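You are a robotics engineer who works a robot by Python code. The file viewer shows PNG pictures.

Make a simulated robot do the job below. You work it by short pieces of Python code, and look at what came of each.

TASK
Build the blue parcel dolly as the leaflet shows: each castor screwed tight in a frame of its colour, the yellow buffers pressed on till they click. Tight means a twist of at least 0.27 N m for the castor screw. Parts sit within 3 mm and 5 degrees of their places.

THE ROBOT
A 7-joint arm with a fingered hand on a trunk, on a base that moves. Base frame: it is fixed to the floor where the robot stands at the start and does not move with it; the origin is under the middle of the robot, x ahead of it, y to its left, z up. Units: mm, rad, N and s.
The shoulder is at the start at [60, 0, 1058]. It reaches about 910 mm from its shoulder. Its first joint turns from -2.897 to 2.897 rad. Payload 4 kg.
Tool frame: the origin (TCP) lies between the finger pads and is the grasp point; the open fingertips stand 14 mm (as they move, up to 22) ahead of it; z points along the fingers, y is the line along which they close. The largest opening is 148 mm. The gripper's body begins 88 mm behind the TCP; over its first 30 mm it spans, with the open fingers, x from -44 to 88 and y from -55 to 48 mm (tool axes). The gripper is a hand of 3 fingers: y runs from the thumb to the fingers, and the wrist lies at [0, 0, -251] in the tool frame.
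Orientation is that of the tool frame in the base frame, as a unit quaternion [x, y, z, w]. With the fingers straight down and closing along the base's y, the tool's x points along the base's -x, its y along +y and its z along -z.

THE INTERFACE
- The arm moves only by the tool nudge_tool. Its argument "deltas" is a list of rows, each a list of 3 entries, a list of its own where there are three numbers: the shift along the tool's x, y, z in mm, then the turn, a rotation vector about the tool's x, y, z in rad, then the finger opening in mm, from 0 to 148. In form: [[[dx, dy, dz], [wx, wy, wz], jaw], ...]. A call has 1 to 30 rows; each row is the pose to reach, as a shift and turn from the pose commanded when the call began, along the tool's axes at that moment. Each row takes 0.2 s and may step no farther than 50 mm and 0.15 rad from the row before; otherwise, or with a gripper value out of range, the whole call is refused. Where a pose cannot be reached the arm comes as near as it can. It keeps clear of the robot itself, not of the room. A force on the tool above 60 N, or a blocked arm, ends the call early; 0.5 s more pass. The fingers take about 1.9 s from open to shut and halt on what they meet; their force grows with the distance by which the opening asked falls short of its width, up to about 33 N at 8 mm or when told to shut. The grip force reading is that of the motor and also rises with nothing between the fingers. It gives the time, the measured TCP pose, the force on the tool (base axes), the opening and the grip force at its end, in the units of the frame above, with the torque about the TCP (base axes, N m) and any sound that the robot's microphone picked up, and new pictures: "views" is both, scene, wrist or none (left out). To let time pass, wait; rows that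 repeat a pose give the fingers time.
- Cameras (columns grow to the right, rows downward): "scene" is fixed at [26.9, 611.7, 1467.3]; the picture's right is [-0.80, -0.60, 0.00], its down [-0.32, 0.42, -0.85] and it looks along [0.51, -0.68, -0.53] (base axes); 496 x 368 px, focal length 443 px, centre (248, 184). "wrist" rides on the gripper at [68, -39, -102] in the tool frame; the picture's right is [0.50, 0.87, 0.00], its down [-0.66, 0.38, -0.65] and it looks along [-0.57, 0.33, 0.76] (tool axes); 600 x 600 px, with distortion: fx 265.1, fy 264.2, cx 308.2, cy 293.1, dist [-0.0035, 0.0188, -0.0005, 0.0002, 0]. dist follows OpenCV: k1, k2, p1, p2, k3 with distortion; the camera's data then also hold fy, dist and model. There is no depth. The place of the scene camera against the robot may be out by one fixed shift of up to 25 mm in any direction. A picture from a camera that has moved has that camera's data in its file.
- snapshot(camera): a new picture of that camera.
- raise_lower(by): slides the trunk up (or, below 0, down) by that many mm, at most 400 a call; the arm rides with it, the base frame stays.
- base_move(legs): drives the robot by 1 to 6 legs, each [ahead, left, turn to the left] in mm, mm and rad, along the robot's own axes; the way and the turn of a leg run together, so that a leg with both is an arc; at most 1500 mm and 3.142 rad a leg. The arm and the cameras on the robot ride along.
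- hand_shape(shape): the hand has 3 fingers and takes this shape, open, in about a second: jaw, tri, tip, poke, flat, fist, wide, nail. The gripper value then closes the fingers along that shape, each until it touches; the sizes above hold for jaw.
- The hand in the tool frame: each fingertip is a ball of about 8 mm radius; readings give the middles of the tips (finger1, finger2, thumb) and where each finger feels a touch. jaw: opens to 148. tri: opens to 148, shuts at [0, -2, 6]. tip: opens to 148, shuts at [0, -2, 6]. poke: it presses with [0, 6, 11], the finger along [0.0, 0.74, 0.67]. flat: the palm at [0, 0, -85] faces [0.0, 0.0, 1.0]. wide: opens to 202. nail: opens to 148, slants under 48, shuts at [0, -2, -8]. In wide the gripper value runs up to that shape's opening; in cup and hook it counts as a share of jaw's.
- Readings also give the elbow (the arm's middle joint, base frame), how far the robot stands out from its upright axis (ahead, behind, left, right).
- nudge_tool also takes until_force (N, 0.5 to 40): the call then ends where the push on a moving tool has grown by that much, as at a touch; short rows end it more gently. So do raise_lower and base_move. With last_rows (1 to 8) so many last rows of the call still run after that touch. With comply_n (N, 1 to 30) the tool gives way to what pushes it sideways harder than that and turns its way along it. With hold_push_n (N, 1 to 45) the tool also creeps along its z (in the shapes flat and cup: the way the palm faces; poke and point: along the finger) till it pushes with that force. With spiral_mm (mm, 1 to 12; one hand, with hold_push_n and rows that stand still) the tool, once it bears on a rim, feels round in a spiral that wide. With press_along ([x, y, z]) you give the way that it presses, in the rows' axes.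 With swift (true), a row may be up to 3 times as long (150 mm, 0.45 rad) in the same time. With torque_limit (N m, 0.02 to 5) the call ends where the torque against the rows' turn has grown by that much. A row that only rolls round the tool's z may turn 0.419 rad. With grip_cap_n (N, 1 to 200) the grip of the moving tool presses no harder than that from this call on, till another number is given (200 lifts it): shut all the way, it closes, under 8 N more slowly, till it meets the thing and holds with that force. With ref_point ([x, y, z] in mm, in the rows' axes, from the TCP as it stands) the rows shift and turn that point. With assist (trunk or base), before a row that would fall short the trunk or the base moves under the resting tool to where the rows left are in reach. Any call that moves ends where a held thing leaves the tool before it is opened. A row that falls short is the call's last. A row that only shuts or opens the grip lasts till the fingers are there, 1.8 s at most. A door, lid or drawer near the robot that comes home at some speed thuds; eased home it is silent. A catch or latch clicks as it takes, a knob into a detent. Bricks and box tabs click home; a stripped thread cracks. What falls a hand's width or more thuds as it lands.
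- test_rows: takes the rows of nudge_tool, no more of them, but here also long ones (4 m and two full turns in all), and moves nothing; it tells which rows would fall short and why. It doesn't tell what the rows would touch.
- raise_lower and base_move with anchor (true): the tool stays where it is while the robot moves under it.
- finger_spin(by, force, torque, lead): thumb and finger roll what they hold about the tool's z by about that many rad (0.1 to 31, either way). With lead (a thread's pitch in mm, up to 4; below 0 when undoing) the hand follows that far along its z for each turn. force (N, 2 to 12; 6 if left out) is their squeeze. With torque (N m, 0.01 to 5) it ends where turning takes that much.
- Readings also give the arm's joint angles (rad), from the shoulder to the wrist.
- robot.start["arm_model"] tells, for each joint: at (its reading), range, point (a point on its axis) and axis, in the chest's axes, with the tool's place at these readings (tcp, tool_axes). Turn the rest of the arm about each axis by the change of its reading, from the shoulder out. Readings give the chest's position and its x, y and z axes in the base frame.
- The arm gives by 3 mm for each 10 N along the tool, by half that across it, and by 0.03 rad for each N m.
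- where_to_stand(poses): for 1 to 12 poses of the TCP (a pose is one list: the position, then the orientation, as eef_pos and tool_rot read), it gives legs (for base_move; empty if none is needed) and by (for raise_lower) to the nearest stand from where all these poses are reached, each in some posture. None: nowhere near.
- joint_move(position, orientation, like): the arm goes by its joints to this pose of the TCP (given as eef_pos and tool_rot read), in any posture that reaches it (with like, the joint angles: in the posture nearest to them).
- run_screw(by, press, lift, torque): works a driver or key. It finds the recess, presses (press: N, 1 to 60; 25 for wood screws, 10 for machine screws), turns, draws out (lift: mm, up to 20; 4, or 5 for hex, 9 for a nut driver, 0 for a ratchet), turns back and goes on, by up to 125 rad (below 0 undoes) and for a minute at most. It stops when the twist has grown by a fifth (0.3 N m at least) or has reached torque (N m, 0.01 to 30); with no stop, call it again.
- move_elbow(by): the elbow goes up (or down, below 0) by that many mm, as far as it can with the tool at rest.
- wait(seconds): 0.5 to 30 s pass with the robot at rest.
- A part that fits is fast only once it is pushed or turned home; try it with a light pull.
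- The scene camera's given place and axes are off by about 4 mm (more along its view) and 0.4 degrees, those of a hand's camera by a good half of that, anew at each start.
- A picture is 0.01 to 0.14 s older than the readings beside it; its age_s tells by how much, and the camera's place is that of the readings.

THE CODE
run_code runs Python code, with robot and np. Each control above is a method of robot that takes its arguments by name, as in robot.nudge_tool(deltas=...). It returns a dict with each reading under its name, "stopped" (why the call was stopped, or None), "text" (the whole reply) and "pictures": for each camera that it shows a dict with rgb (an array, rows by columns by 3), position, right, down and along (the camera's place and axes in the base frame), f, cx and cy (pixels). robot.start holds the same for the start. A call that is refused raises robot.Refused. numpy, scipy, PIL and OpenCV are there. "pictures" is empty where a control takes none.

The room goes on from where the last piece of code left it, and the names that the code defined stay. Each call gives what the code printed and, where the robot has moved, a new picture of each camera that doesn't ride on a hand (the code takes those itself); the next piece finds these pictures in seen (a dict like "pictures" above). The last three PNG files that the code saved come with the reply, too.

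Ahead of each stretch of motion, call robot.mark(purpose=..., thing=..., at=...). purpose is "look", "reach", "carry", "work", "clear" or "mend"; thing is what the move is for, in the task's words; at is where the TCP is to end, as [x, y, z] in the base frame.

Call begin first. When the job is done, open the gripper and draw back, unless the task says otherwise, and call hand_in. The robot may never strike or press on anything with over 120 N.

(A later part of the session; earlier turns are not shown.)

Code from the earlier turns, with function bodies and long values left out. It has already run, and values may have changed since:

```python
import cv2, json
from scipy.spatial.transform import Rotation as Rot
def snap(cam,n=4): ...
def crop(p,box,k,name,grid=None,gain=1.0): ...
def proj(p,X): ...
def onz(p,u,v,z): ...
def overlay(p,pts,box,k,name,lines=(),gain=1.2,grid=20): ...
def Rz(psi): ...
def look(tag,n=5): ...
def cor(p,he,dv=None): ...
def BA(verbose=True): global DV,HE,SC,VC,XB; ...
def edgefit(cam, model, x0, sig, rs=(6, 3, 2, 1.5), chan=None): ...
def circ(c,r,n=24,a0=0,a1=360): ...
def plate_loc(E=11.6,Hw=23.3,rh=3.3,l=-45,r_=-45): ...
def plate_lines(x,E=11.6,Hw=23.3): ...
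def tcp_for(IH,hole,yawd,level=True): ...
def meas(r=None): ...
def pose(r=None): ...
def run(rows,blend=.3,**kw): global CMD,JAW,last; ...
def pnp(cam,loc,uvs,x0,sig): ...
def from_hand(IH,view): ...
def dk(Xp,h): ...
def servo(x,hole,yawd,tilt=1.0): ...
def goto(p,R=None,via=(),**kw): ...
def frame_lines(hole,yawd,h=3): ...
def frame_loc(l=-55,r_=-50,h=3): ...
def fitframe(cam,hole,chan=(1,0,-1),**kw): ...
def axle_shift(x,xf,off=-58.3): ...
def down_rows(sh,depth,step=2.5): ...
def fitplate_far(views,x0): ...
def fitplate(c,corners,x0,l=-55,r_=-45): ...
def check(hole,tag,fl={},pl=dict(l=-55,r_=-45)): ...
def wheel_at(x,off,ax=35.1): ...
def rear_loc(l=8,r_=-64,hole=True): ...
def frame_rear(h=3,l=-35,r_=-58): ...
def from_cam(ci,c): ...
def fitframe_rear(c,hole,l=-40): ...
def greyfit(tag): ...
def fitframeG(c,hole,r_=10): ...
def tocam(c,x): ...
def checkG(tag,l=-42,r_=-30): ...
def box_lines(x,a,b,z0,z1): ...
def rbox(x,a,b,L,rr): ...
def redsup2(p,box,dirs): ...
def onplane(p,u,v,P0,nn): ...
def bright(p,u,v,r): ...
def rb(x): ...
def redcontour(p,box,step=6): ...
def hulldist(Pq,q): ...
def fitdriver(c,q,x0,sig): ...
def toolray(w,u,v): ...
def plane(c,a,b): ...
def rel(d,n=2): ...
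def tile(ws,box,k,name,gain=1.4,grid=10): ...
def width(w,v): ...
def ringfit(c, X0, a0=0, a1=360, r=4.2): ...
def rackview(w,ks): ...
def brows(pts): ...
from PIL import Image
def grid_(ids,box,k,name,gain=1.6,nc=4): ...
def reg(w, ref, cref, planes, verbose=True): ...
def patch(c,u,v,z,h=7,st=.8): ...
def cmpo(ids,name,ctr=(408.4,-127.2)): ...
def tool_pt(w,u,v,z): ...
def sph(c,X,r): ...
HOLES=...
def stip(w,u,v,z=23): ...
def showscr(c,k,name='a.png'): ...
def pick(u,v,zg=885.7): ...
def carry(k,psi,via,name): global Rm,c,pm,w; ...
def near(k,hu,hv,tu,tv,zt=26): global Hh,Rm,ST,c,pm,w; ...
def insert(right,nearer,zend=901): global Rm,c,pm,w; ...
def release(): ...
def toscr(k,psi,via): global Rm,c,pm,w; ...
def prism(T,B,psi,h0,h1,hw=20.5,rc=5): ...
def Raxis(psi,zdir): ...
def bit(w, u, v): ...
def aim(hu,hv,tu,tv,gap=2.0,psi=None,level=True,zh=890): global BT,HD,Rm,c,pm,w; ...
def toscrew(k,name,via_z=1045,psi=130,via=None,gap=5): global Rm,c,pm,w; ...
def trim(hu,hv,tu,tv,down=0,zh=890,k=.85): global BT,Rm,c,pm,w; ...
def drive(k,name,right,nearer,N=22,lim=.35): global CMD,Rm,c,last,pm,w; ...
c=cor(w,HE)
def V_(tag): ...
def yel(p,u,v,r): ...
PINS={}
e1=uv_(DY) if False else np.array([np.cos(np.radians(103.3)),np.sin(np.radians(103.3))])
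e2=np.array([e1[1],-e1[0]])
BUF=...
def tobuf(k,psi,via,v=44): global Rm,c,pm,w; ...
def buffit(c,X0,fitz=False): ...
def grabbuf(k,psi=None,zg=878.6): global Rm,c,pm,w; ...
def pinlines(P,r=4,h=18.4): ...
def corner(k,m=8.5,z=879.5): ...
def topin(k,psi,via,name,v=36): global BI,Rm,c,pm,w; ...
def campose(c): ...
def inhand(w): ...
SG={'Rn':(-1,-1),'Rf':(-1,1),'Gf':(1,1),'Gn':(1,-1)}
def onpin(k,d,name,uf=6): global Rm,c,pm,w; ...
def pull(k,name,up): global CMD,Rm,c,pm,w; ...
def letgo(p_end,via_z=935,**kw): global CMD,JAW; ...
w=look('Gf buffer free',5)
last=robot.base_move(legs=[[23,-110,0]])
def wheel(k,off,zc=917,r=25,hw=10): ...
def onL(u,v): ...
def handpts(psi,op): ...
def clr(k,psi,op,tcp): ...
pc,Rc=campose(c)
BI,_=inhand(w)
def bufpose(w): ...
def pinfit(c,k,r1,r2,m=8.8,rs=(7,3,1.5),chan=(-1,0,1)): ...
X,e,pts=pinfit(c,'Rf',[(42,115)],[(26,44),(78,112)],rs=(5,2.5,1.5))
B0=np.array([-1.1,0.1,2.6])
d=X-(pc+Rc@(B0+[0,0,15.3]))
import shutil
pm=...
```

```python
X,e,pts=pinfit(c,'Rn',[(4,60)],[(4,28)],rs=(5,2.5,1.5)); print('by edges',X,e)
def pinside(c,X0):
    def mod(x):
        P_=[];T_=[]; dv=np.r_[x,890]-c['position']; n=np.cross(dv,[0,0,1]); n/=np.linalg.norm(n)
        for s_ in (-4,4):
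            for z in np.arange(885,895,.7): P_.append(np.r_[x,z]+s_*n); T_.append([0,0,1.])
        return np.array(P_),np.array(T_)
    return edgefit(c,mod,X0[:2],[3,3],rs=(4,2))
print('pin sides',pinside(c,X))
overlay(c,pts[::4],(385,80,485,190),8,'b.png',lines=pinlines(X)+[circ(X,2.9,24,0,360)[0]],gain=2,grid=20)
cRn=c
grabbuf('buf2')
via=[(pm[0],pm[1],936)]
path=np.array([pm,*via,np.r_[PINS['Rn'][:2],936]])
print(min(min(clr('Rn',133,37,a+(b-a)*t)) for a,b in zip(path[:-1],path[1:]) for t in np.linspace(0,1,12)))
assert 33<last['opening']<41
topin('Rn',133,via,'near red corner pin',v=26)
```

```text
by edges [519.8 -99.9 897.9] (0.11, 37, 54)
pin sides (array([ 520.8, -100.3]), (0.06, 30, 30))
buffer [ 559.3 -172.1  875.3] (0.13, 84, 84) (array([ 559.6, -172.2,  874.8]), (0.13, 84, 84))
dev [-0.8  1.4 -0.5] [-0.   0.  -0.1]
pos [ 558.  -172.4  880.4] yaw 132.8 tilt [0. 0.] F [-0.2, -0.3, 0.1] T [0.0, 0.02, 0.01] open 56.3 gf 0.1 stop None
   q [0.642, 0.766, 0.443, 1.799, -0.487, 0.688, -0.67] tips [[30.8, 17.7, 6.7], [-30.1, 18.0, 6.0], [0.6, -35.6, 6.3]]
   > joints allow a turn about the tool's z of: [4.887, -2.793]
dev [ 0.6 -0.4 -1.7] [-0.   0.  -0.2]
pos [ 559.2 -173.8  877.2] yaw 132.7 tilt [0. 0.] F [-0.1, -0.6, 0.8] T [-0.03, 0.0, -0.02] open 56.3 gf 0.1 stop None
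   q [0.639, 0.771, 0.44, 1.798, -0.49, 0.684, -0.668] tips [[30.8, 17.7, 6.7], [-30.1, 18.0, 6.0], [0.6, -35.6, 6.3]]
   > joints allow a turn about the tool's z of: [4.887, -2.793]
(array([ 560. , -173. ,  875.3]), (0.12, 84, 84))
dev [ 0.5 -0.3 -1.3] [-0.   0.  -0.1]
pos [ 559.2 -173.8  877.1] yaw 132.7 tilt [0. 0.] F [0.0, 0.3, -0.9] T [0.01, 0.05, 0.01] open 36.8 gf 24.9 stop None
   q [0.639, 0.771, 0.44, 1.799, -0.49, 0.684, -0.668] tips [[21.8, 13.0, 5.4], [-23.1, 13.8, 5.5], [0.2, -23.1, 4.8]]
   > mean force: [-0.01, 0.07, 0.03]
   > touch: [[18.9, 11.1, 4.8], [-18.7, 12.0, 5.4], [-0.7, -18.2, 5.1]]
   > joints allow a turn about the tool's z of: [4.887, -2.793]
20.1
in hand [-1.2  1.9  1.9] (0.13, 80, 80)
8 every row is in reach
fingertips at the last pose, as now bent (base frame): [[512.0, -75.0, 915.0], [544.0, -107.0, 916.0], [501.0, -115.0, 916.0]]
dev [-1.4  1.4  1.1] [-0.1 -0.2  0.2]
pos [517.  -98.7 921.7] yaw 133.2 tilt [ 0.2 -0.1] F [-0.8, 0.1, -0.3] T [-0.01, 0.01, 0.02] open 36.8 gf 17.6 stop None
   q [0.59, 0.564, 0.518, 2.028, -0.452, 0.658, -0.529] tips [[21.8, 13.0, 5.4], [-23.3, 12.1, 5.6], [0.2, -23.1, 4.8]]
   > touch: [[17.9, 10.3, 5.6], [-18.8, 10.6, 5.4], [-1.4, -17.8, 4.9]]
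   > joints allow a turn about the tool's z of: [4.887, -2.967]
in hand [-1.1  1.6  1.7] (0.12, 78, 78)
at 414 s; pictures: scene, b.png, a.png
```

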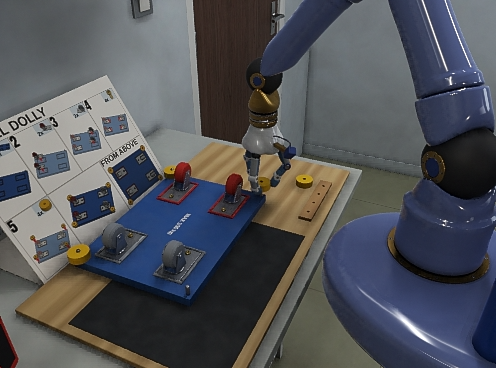

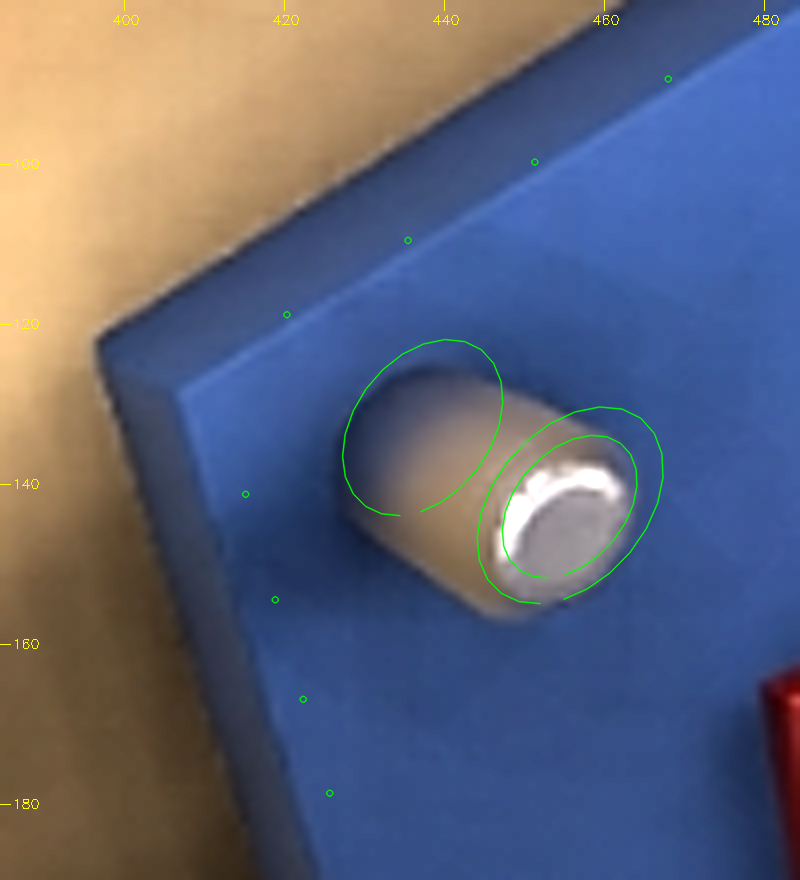

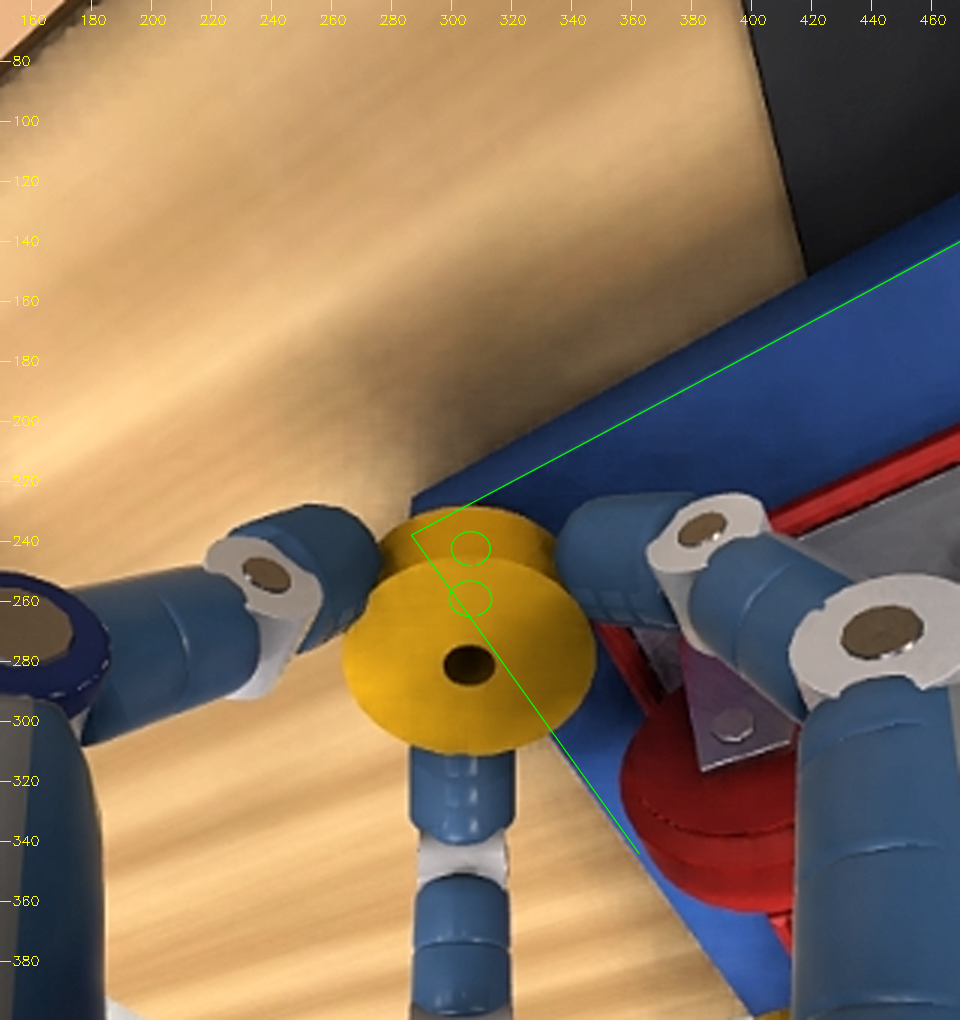

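```python
Cn=onz(cRn,407,128.6,879.5); Pt=onz(cRn,455.6,146.2,897.9); Ps=np.array([520.8,-100.3])
print('corner',Cn,'pin top',Pt,'margins',(Pt-Cn)[:2]@e1,(Pt-Cn)[:2]@e2, 'bottom corner',onz(cRn,396.3,122.3,860.5))
for z in (896,897,898): print(z,onz(cRn,455.6,146.2,z))
X,e,pts=pinfit(c,'Rn',[(35,120)],[(75,230)],rs=(4,2,1.5),chan=(1,1,1)); print(X,e)
pc,Rc=campose(c); print(pc,bufpose(w)); d=X-(pc+Rc@(BI+[0,0,15.3])); print('shift needed',d)
print('bottom corner now',onz(c,286.8,225.3,860.5))
overlay(c,pts[::4],(270,130,470,400),4,'a.png',lines=pinlines(X),gain=2.4,grid=20)
```

```text
corner [ 514.2 -112.   879.5] pin top [520.9 -99.8 897.9] margins 10.283937068997457 9.334594473567392 bottom corner [ 514.8 -111.7  860.5]
896 [521.6 -99.  896. ]
897 [521.2 -99.4 897. ]
898 [520.9 -99.9 898. ]
[ 520.4 -100.8  897.9] (0.12, 160, 161)
[517.2 -99.6 921.6] (array([-0.8,  1.4,  1.4]), array([0.3, 0.5]), (0.12, 102, 102))
shift needed [ 1.2 -1.5 -6.7]
bottom corner now [ 514.9 -111.7  860.5]
at 414 s; pictures: a.png
```

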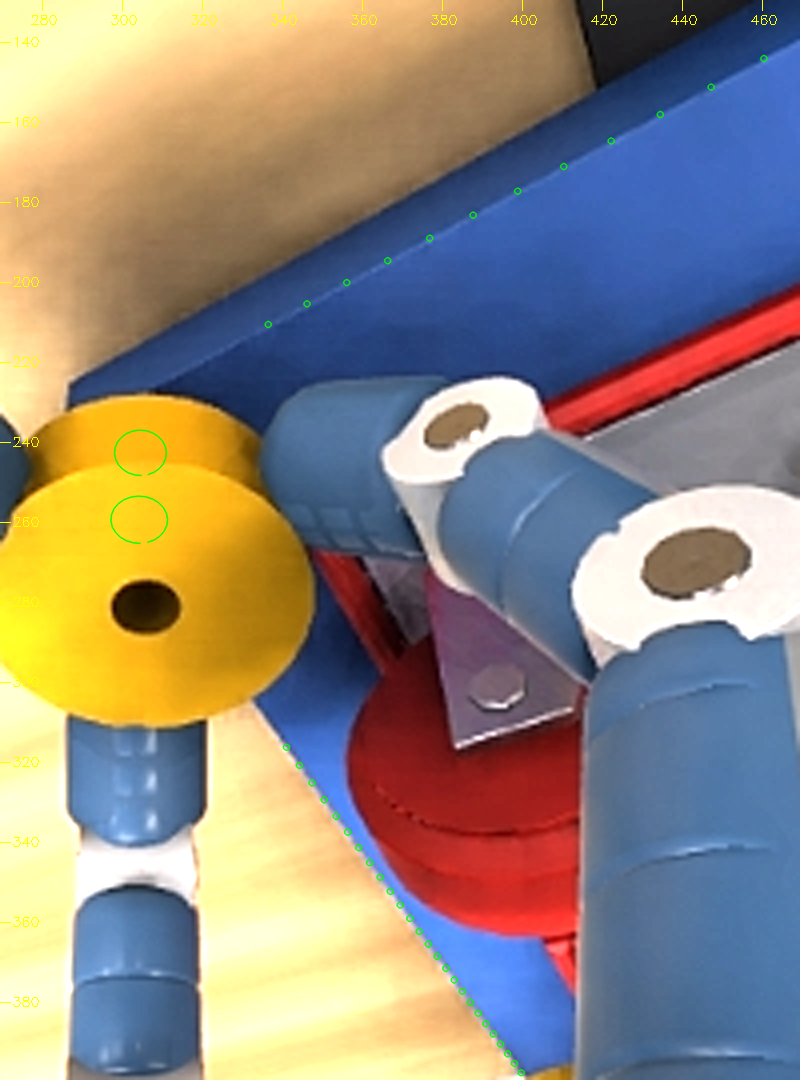

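```python
onpin('Rn',(1.6,-.6),'near red corner pin',uf=8)
```

```text
dev [-0.5  0.3  2.9] [-0.1 -0.1  0.2]
pos [ 519.1 -100.   897.9] yaw 133.2 tilt [ 0.2 -0.1] F [-1.1, -0.4, 5.2] T [0.07, 0.01, -0.02] open 36.6 gf 25.1 stop None
   q [0.553, 0.623, 0.475, 2.026, -0.494, 0.602, -0.497] tips [[21.5, 13.2, 5.0], [-23.3, 12.1, 5.6], [0.2, -23.1, 4.8]]
   > touch: [[17.8, 10.1, 4.7], [-18.7, 11.8, 4.1], [-1.4, -18.6, 5.3]]
   > joints allow a turn about the tool's z of: [4.887, -2.967]
   > heard: snap
(array([-1.3,  1.9,  1.6]), (0.13, 72, 78)) [ 520.1 -100.3  898. ]
at 417 s; pictures: scene, a.png
```

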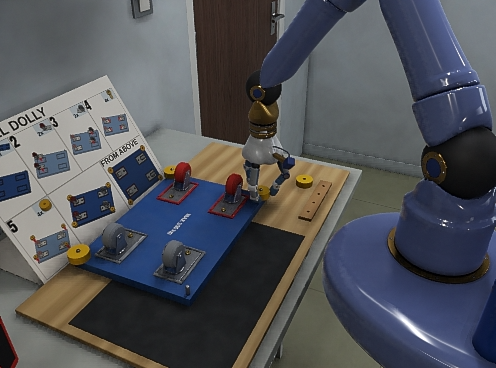

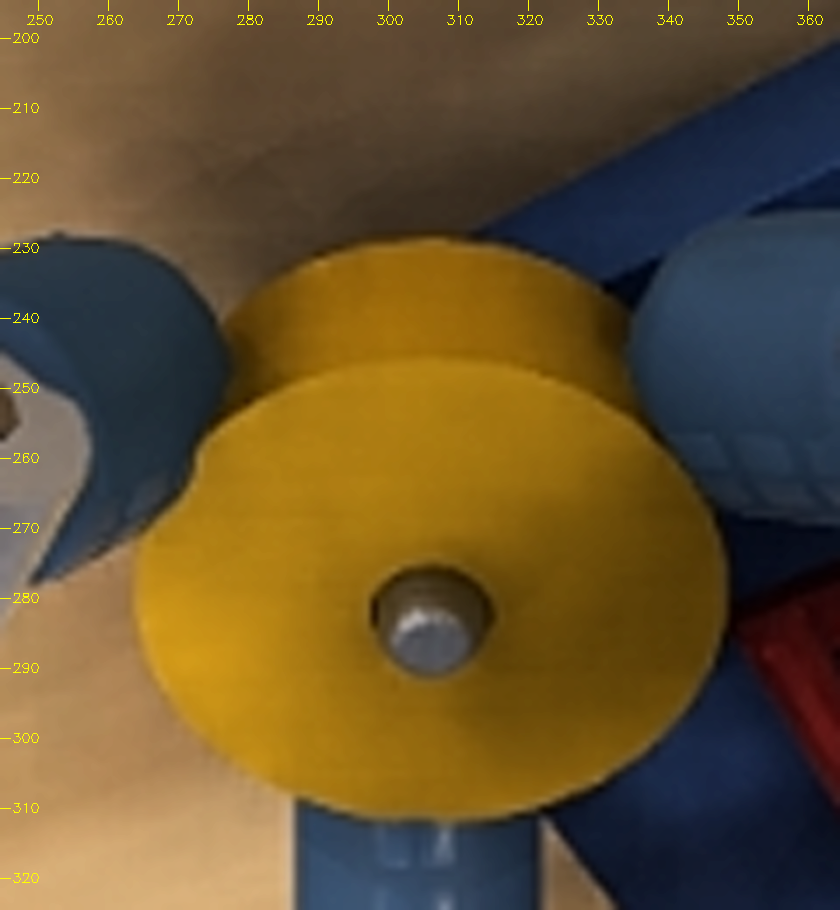

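```python
pull('Rn','near red corner pin',4.0)
shutil.copy('a.png','b.png')
if last['wrist_force'][2]<-1.8:
    pm,Rm=meas(); robot.mark(purpose='clear',thing='yellow buffer',at=[pm[0],pm[1],920])
    rows=brows([(0,0,-1.5),(0,0,-1),(0,0,6),(0,0,21)])
    for r,j in zip(rows,[46,52,52,52]): r[2]=j
    run(rows)
    tobuf('buf1',163,[(516,-112,942)],v=36)
```

```text
dev [-0.7 -0.3 -1.5] [0.  0.  0.1]
pos [ 518.7 -100.5  898.3] yaw 133.2 tilt [ 0.1 -0. ] F [-1.8, 0.1, -3.8] T [0.04, 0.05, -0.06] open 37.2 gf 24.8 stop None
   q [0.557, 0.621, 0.476, 2.025, -0.49, 0.606, -0.501] tips [[21.5, 13.2, 5.0], [-23.4, 14.0, 5.1], [0.2, -23.1, 4.8]]
   > touch: [[18.3, 11.5, 4.5], [-18.9, 12.5, 4.1], [-1.2, -18.3, 5.3]]
   > joints allow a turn about the tool's z of: [4.887, -2.967]
(array([-1.4,  2.1,  2. ]), (0.12, 74, 78)) [ 519.7 -100.5  897.5]
dev [-0.1  0.6 -1.6] [-0.2 -0.2  0.1]
pos [519.1 -99.7 918.8] yaw 133.2 tilt [ 0.3 -0.2] F [0.3, -0.8, -0.9] T [-0.01, -0.01, 0.0] open 53.1 gf 0.0 stop None
   q [0.583, 0.571, 0.51, 2.025, -0.452, 0.653, -0.531] tips [[29.5, 17.1, 6.0], [-29.4, 17.0, 6.0], [-0.5, -34.3, 5.6]]
   > joints allow a turn about the tool's z of: [4.887, -2.967]
8 every row is in reach
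fingertips at the last pose, as now bent (base frame): [[458.0, -210.0, 902.0], [514.0, -228.0, 902.0], [470.0, -268.0, 903.0]]
dev [-1.4 -0.9 -1.2] [ 0.4  0.1 -0.1]
pos [ 479.  -235.7  906.8] yaw 162.9 tilt [-0.1  0.4] F [0.1, 0.0, 0.4] T [-0.01, 0.02, -0.02] open 57.1 gf 0.1 stop None
   q [0.997, 0.648, 0.606, 1.993, -0.572, 0.677, -1.297] tips [[32.3, 18.4, 5.7], [-32.3, 16.9, 5.4], [-0.2, -37.3, 6.2]]
   > joints allow a turn about the tool's z of: [5.76, -2.094]
at 422 s; pictures: scene, b.png, a.png, w.png
```

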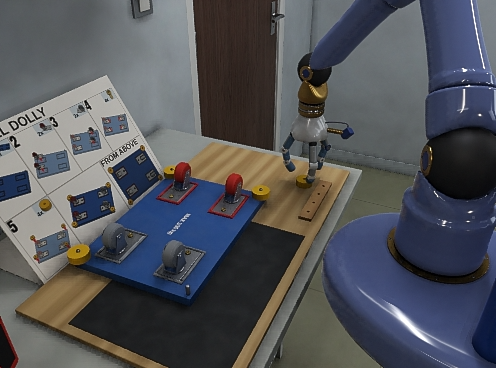

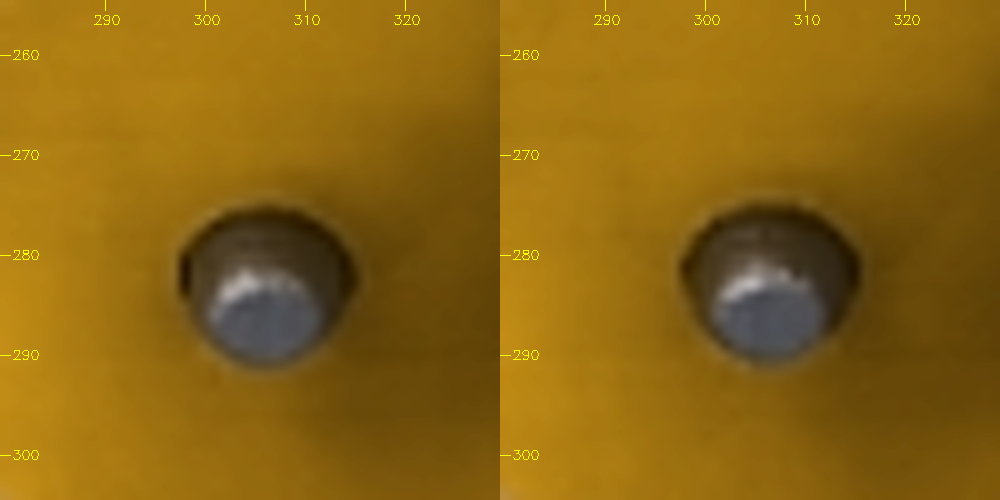

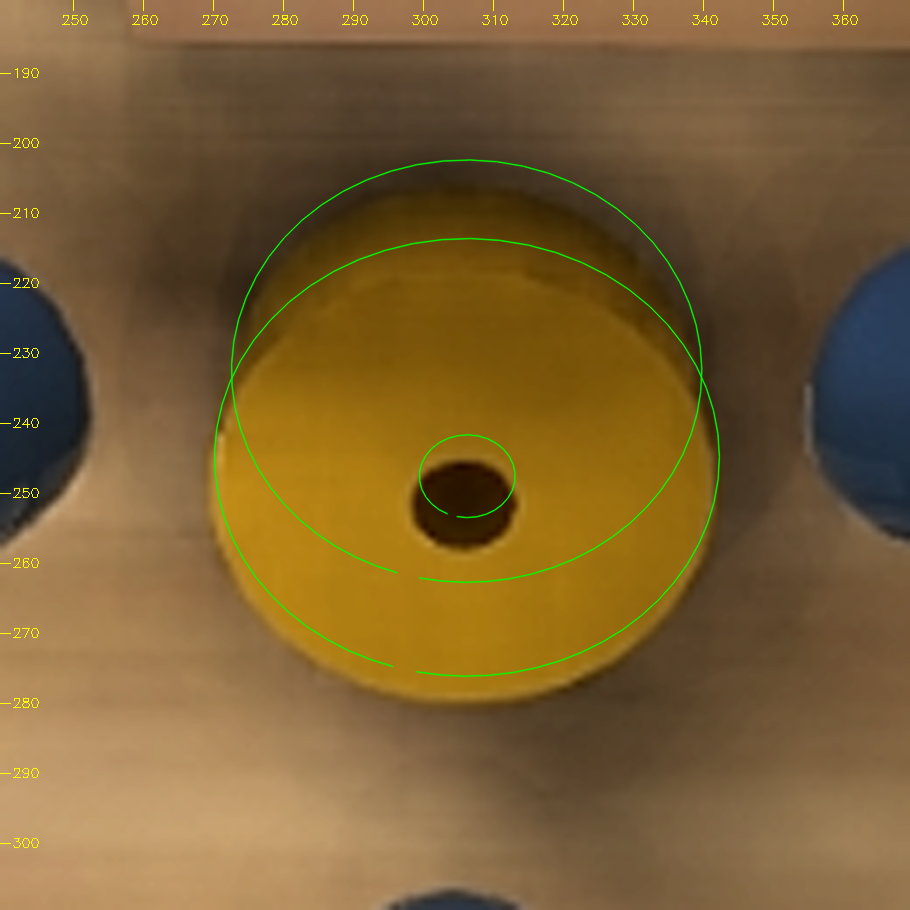

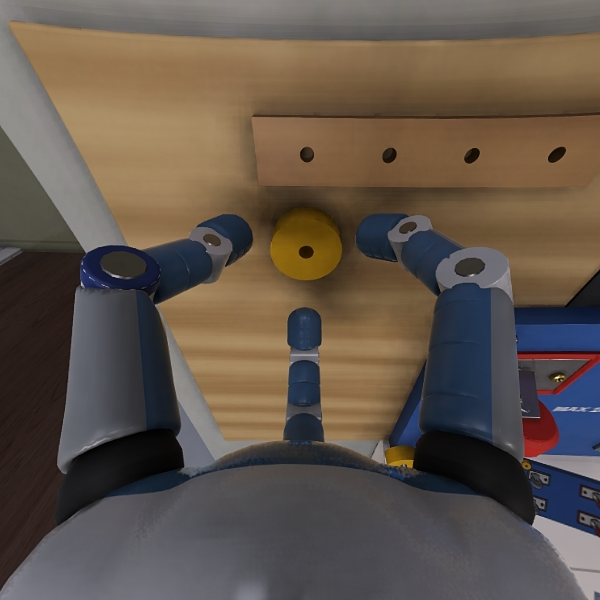

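```python
BUF['buf1']=onz(c,305.8,251.7,875.3)
grabbuf('buf1')
assert 33<last['opening']<41
via=[(pm[0],pm[1],940),(432,190,942)]
path=np.array([pm,*via,np.r_[PINS['Gn'][:2],942]])
m_=min(min(clr(k,psi,37,a+(b-a)*t)) for a,b in zip(path[:-1],path[1:]) for t in np.linspace(0,1,25) for k in ('Rn','Gn') for psi in (180,193)); print(m_); assert m_>6
topin('Gn',193,via,'near grey corner pin',v=42)
```

```text
buffer [ 483.8 -233.8  875.3] (0.5, 83, 84) (array([ 482.6, -234.2,  877.5]), (0.11, 82, 84))
dev [ 0.1 -0.4 -0.6] [-0.2  0.2 -0.1]
pos [ 484.2 -234.3  881.3] yaw 162.9 tilt [-0.2 -0.4] F [-0.5, -0.5, -0.3] T [0.01, -0.03, 0.02] open 55.1 gf 0.1 stop None
   q [0.934, 0.703, 0.55, 1.981, -0.623, 0.63, -1.241] tips [[30.8, 18.2, 5.8], [-31.0, 17.8, 6.1], [-0.2, -35.7, 6.3]]
   > joints allow a turn about the tool's z of: [5.76, -2.094]
dev [ 2.1  0.6 -0.2] [-0.   0.  -0.3]
pos [ 486.2 -233.5  878.8] yaw 162.6 tilt [-0.1 -0.3] F [0.4, 0.0, 0.3] T [-0.01, 0.02, -0.01] open 55.1 gf 0.1 stop None
   q [0.93, 0.707, 0.545, 1.981, -0.628, 0.625, -1.237] tips [[30.8, 18.2, 5.8], [-31.0, 17.8, 6.1], [-0.2, -35.7, 6.3]]
   > joints allow a turn about the tool's z of: [5.76, -2.094]
(array([ 481.9, -234.3,  876.1]), (0.12, 83, 84))
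dev [ 1.4  0.5 -0.2] [-0.   0.  -0.2]
pos [ 486.2 -233.4  878.8] yaw 162.6 tilt [-0.1 -0.3] F [-0.5, 0.0, -0.3] T [0.0, -0.01, 0.02] open 36.3 gf 17.5 stop None
   q [0.93, 0.707, 0.545, 1.983, -0.628, 0.625, -1.237] tips [[21.9, 14.3, 5.9], [-21.4, 12.5, 4.8], [0.6, -25.6, 5.5]]
   > mean force: [-0.04, 0.13, -0.06]
   > touch: [[17.7, 11.3, 5.9], [-16.9, 9.2, 4.9], [0.4, -20.8, 6.7]]
   > joints allow a turn about the tool's z of: [5.76, -2.094]
9.8
in hand [ 1.  -0.9  3.5] (0.12, 76, 80)
18 every row is in reach
fingertips at the last pose, as now bent (base frame): [[417.0, 240.0, 917.0], [459.0, 248.0, 918.0], [447.0, 206.0, 917.0]]
dev [ 0.5  0.1 -0.1] [-0.2 -0.   0.1]
pos [443.7 232.1 922.1] yaw -166.9 tilt [ 0.  -0.2] F [0.5, -0.7, 0.0] T [-0.04, 0.03, -0.01] open 36.6 gf 17.5 stop None
   q [-0.075, 0.67, 0.759, 1.977, -0.672, 0.763, -0.564] tips [[23.7, 13.3, 5.8], [-21.4, 12.5, 4.8], [0.0, -25.8, 4.8]]
   > touch: [[17.9, 11.8, 5.9], [-16.8, 8.9, 4.8], [1.4, -21.1, 5.1]]
   > joints allow a turn about the tool's z of: [5.061, -2.793]
in hand [ 1.4 -0.9  2.9] (0.13, 76, 78)
at 429 s; pictures: scene, a.png
```

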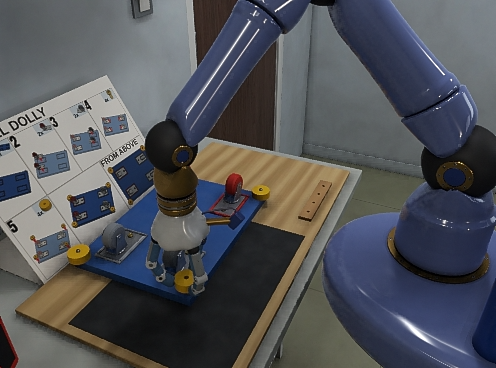

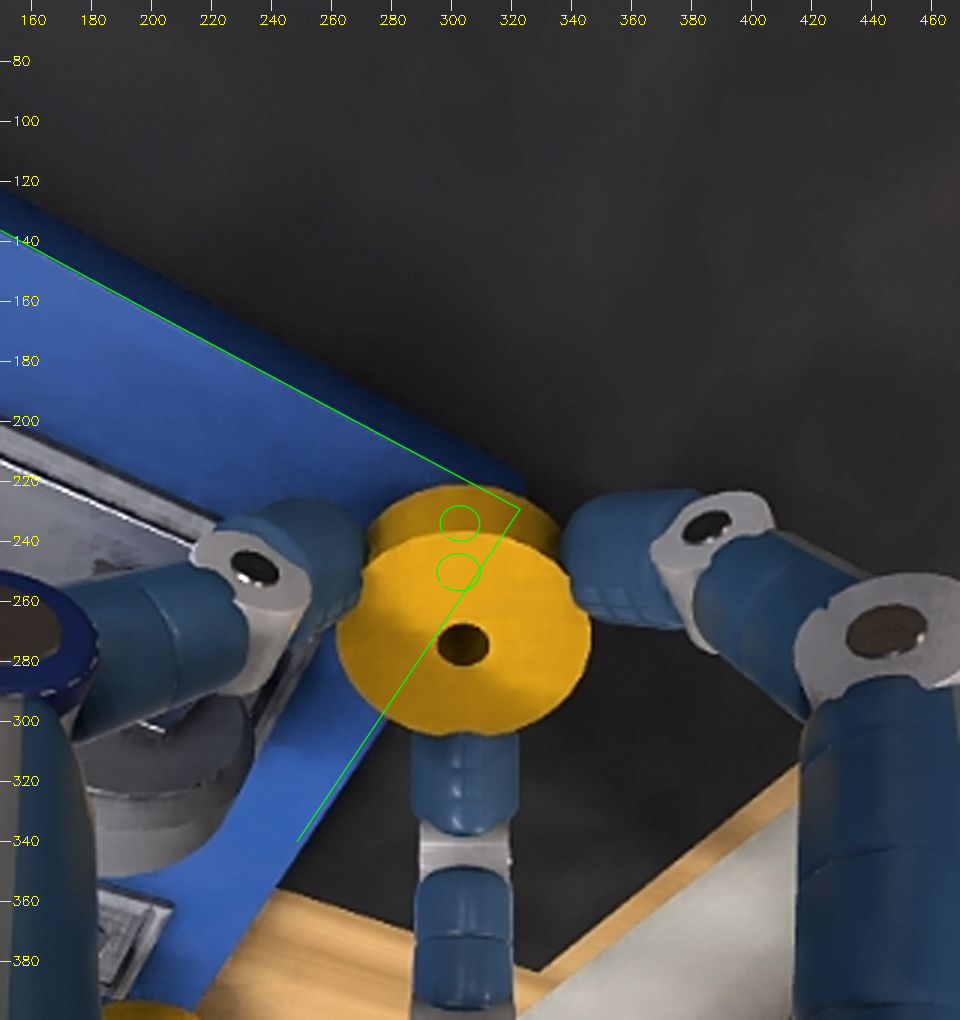

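```python
X,e,pts=pinfit(c,'Gn',[(30,110)],[(72,200)],rs=(4,2,1.5),chan=(0,0,1)); print(X,e)
X2=X.copy(); X2[:2]+=-.9*e1+.3*e2
pc,Rc=campose(c); bp=bufpose(w); print(pc,bp); Bb=pc+Rc@(np.array(bp[0])+Rot.from_rotvec(np.radians([*bp[1],0])).apply([0,0,15.3])); d=X2-Bb; print('shift needed',d, X2-(pc+Rc@(BI+[0,0,15.3])))
overlay(c,pts[::4],(150,130,340,400),4,'a.png',lines=pinlines(X2),gain=2.0,grid=20)
```

```text
[441.9 233.1 897.9] (0.24, 140, 140)
[443.2 233.3 922.3] (array([ 1.4, -1. ,  2.9]), array([-0.4,  0.1]), (0.12, 102, 102))
shift needed [ 0.4  0.2 -6.2] [ 0.3  0.2 -6.2]
at 429 s; pictures: a.png
```

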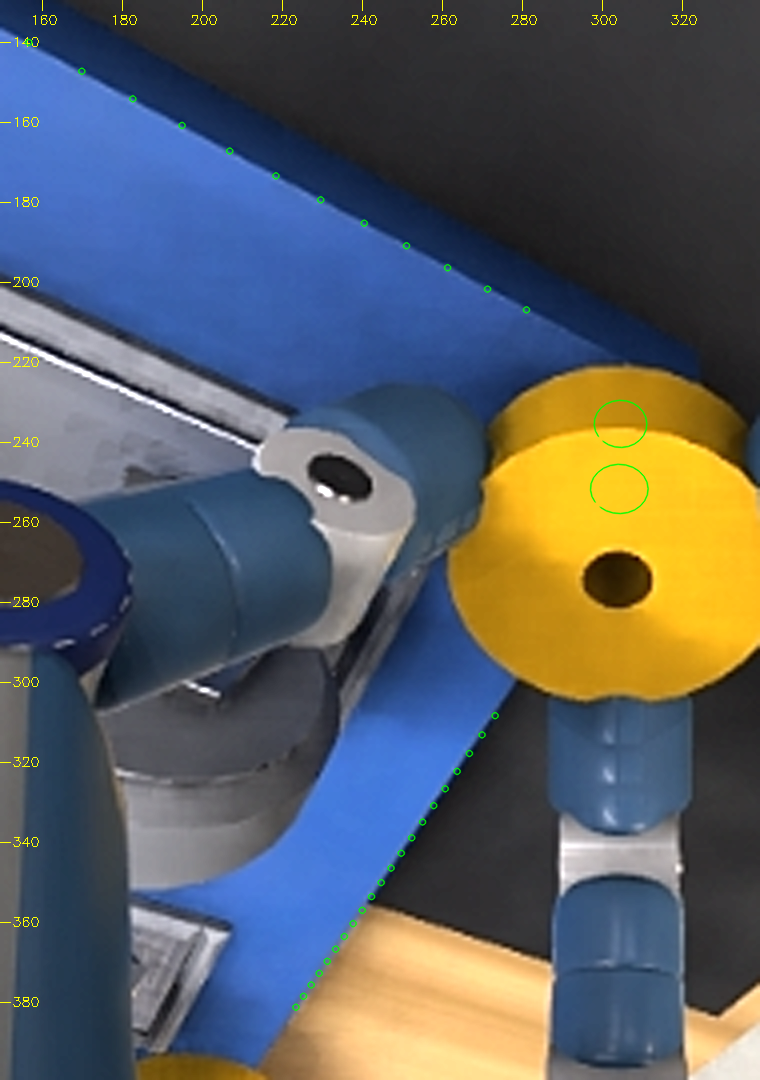

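```python
onpin('Gn',(.5,-.3),'near grey corner pin',uf=8)
```

```text
dev [-0.3 -1.7  3. ] [-0.2 -0.   0.1]
pos [443.5 230.  899.2] yaw -166.9 tilt [ 0.  -0.2] F [0.9, -0.7, 6.2] T [-0.08, 0.07, 0.07] open 37.2 gf 25.2 stop None
   q [-0.112, 0.717, 0.71, 1.983, -0.719, 0.712, -0.529] tips [[21.9, 13.2, 4.3], [-21.4, 12.5, 4.8], [0.1, -24.8, 5.3]]
   > touch: [[17.7, 11.8, 4.6], [-17.4, 9.0, 4.7], [0.7, -21.8, 5.7]]
   > joints allow a turn about the tool's z of: [5.061, -2.793]
   > heard: snap
(array([ 0.7, -0.7,  2.7]), (0.12, 69, 78)) [442.4 232.4 897.8]
at 432 s; pictures: scene, a.png
```

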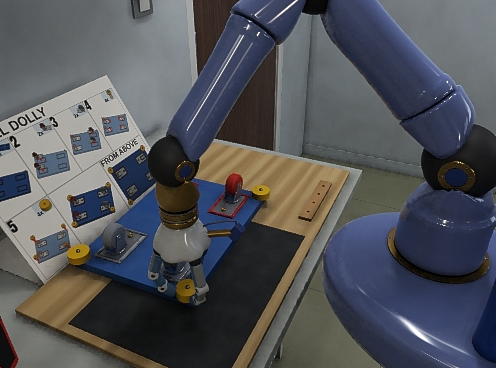

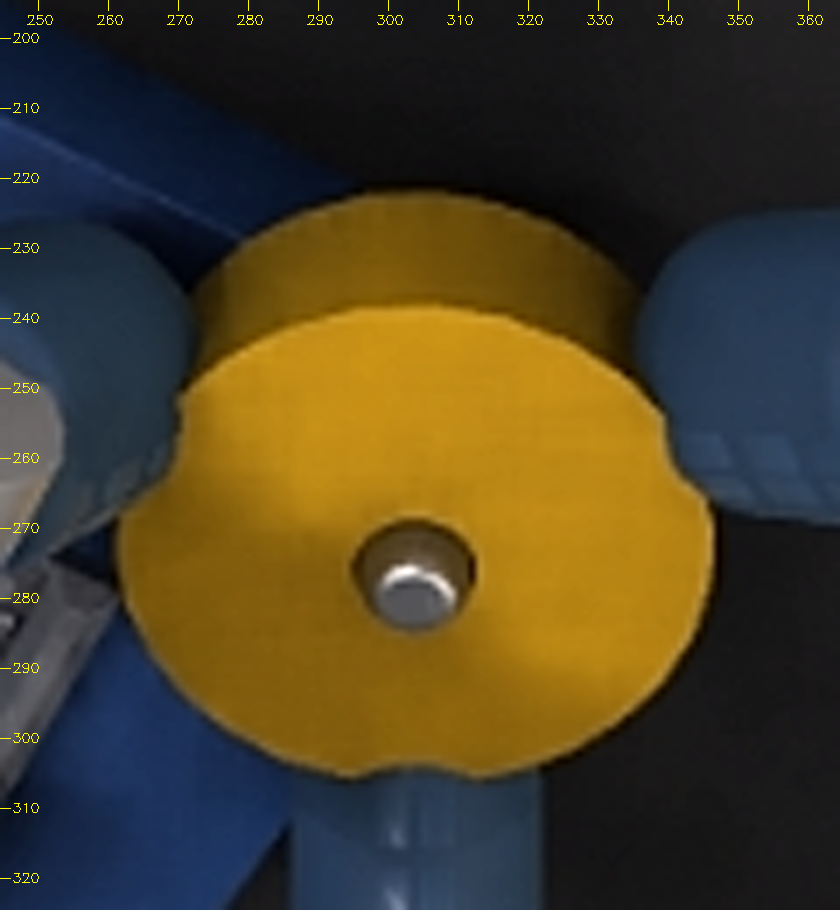

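```python
pull('Gn','near grey corner pin',4.3)
if last['wrist_force'][2]<-1.8:
    pm,Rm=meas(); robot.mark(purpose='clear',thing='yellow buffer',at=[420,60,1100])
    rows=brows([(0,0,-1.5),(0,0,-1),(0,0,6),(0,0,22)])
    for r,j in zip(rows,[46,54,54,54]): r[2]=j
    run(rows)
    rows=goto(np.array([420,60,1100.]),Rz(160),via=[(pm[0]-3,pm[1],1010)],v=42,rad=60,jaw=148,jawspan=(.25,1),turn=(.3,1))
    t=robot.test_rows(deltas=rows); print(len(rows),t['text']); assert t['text'].startswith('every')
    run(rows)
    w=look('final',8); c=cor(w,HE)
    Image.fromarray(np.clip(w['rgb']*1.4,0,255).astype(np.uint8)).resize((1200,1200),Image.LANCZOS).save('w.png')
    s=snap('scene',16); crop(s,(40,140,345,320),4,'s.png',20,1.3)
```

```text
dev [-1.  -1.2 -2.1] [-0.1  0.1  0.2]
pos [442.7 230.  899.3] yaw -166.8 tilt [-0.1 -0.2] F [0.8, -0.6, -5.5] T [-0.07, 0.04, 0.05] open 37.2 gf 24.7 stop None
   q [-0.108, 0.714, 0.714, 1.983, -0.714, 0.714, -0.534] tips [[22.5, 13.6, 6.2], [-21.4, 12.5, 4.8], [0.1, -24.8, 5.3]]
   > touch: [[17.9, 11.7, 5.3], [-17.0, 8.8, 4.6], [0.4, -20.4, 4.9]]
   > joints allow a turn about the tool's z of: [5.061, -2.793]
(array([ 0.6, -0.6,  3.6]), (0.1, 70, 78)) [441.9 230.9 899.2]
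dev [-1.7  1.1 -0.8] [ 0.1 -0.1 -0. ]
pos [441.7 231.9 922. ] yaw -166.9 tilt [ 0.1 -0.1] F [-0.2, 0.1, 1.2] T [-0.01, 0.02, 0.04] open 54.6 gf 0.0 stop None
   q [-0.079, 0.665, 0.756, 1.983, -0.667, 0.757, -0.565] tips [[30.1, 17.7, 5.2], [-30.8, 17.8, 6.1], [0.2, -35.3, 5.8]]
   > joints allow a turn about the tool's z of: [5.061, -2.793]
9 every row is in reach
fingertips at the last pose, as now bent (base frame): [[397.0, 87.0, 1094.0], [453.0, 66.0, 1094.0], [407.0, 27.0, 1094.0]]
dev [-1.7 -0.   1.1] [0.4 0.2 0.3]
pos [ 418.3   60.  1101.1] yaw 160.3 tilt [-0.2  0.4] F [-0.3, -0.1, -0.7] T [0.01, -0.02, 0.01] open 120.0 gf 0.0 stop None
   q [0.658, -0.082, 0.908, 2.136, 0.08, 1.056, -1.021] tips [[62.0, 36.1, 6.7], [-62.1, 36.3, 6.8], [0.4, -70.7, 7.4]]
   > joints allow a turn about the tool's z of: [5.061, -1.92]
at 437 s; pictures: scene, a.png, w.png, s.png
```

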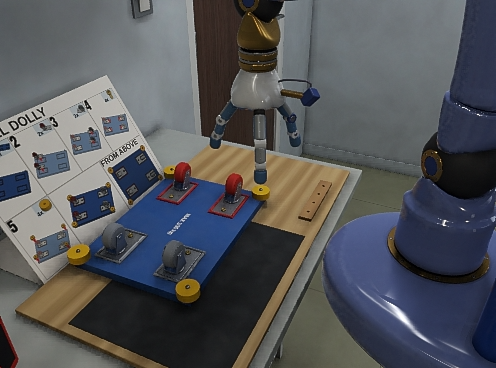

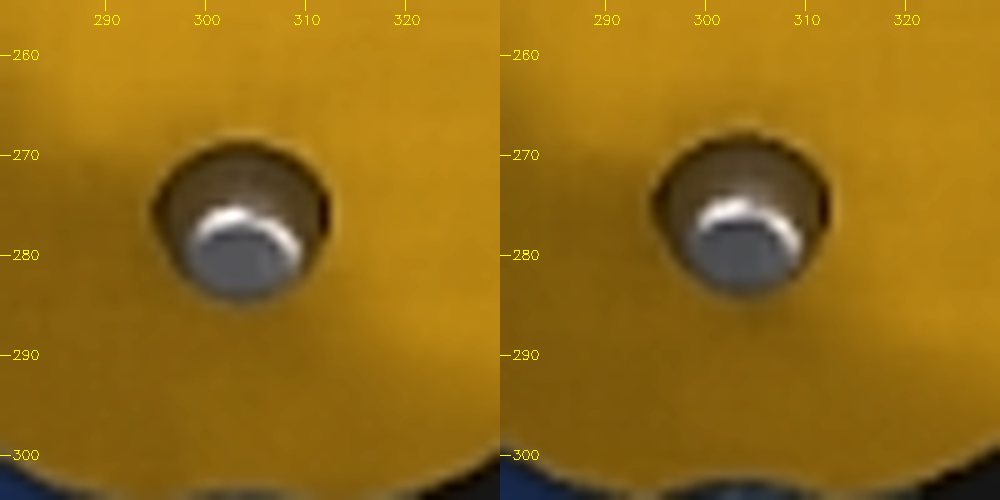

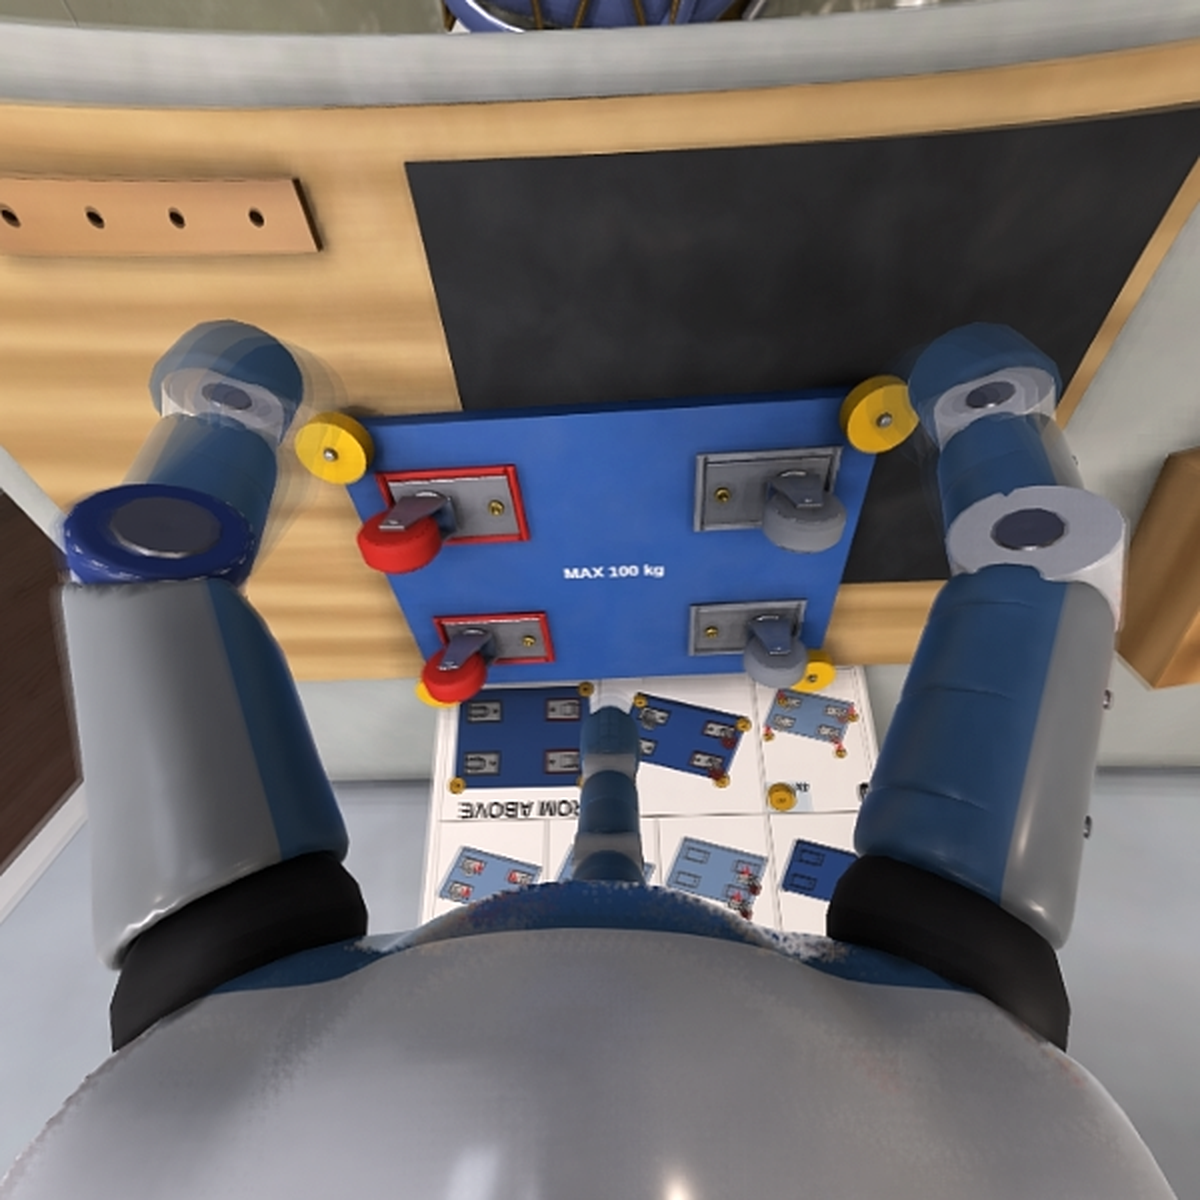

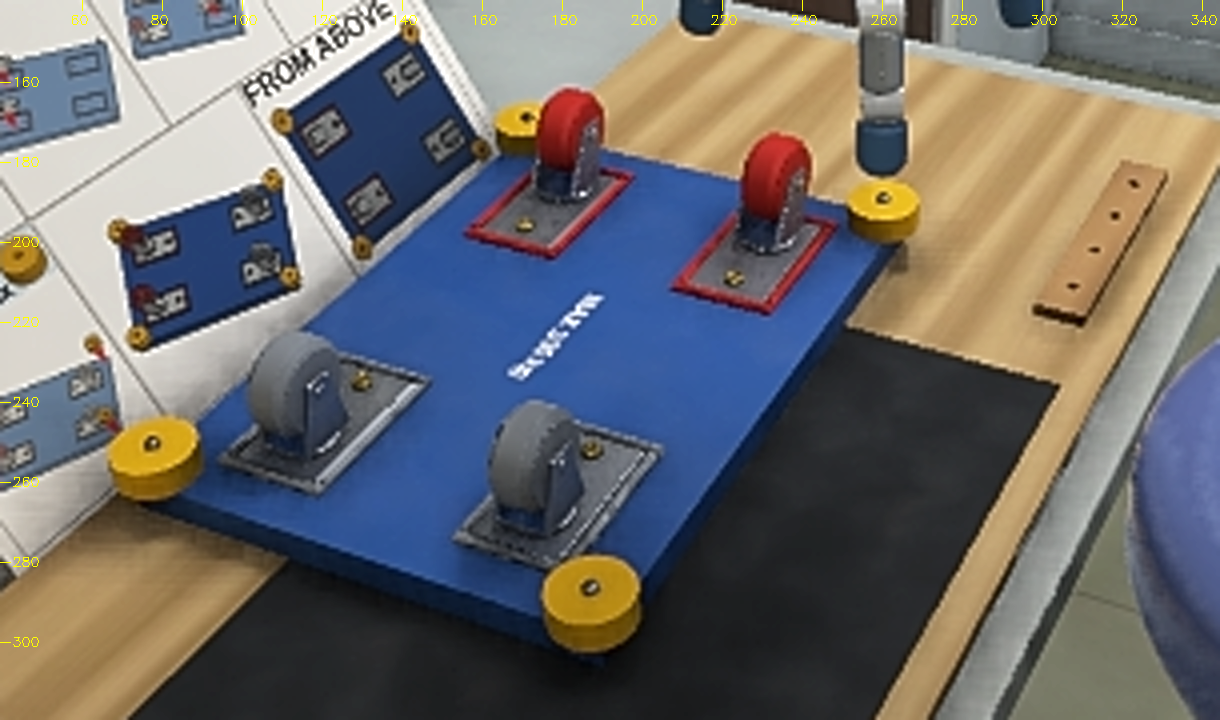

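```python
w=look('final2',12); c=cor(w,HE)
ims=[]
for k in ('Gf','Rf','Gn','Rn'):
    sg=1 if k[0]=='G' else -1; ctr=HOLES[k][:2]+sg*26*e1
    a=np.linspace(-60,60,720); b=np.linspace(42,-42,504); A,B=np.meshgrid(a,b)
    X=ctr+(-A[...,None])*e1+B[...,None]*e2; q=proj(c,np.c_[X.reshape(-1,2),np.full(A.size,883.)]).reshape(*A.shape,2).astype(np.float32)
    im=np.clip(cv2.remap(w['rgb'],q[...,0],q[...,1],cv2.INTER_CUBIC)*1.7,0,255).astype(np.uint8); cv2.putText(im,k,(8,24),0,.8,(255,255,0),2); ims.append(im)
Image.fromarray(np.vstack([np.hstack(ims[:2]),np.hstack(ims[2:])])).save('a.png')
def wheelyaw(tag,k,box):
    v=V_(tag); cv_=cor(v,HE); sg=1 if k[0]=='G' else -1; ctr=HOLES[k][:2]+sg*26*e1
    X=ctr+(-A[...,None])*e1+B[...,None]*e2; q=proj(cv_,np.c_[X.reshape(-1,2),np.full(A.size,883.)]).reshape(*A.shape,2).astype(np.float32)
    im=np.clip(cv2.remap(v['rgb'],q[...,0],q[...,1],cv2.INTER_CUBIC)*1.4,0,255).astype(np.uint8); cv2.putText(im,k,(8,24),0,.8,(255,255,0),2); return im
ims=[wheelyaw(t,k,None) for t,k in (('Gf eased','Gf'),('Rf out','Rf'),('Gn eased','Gn'),('Rn eased','Rn'))]
Image.fromarray(np.vstack([np.hstack(ims[:2]),np.hstack(ims[2:])])).save('b.png')
```

```text
at 437 s; pictures: a.png, b.png
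```

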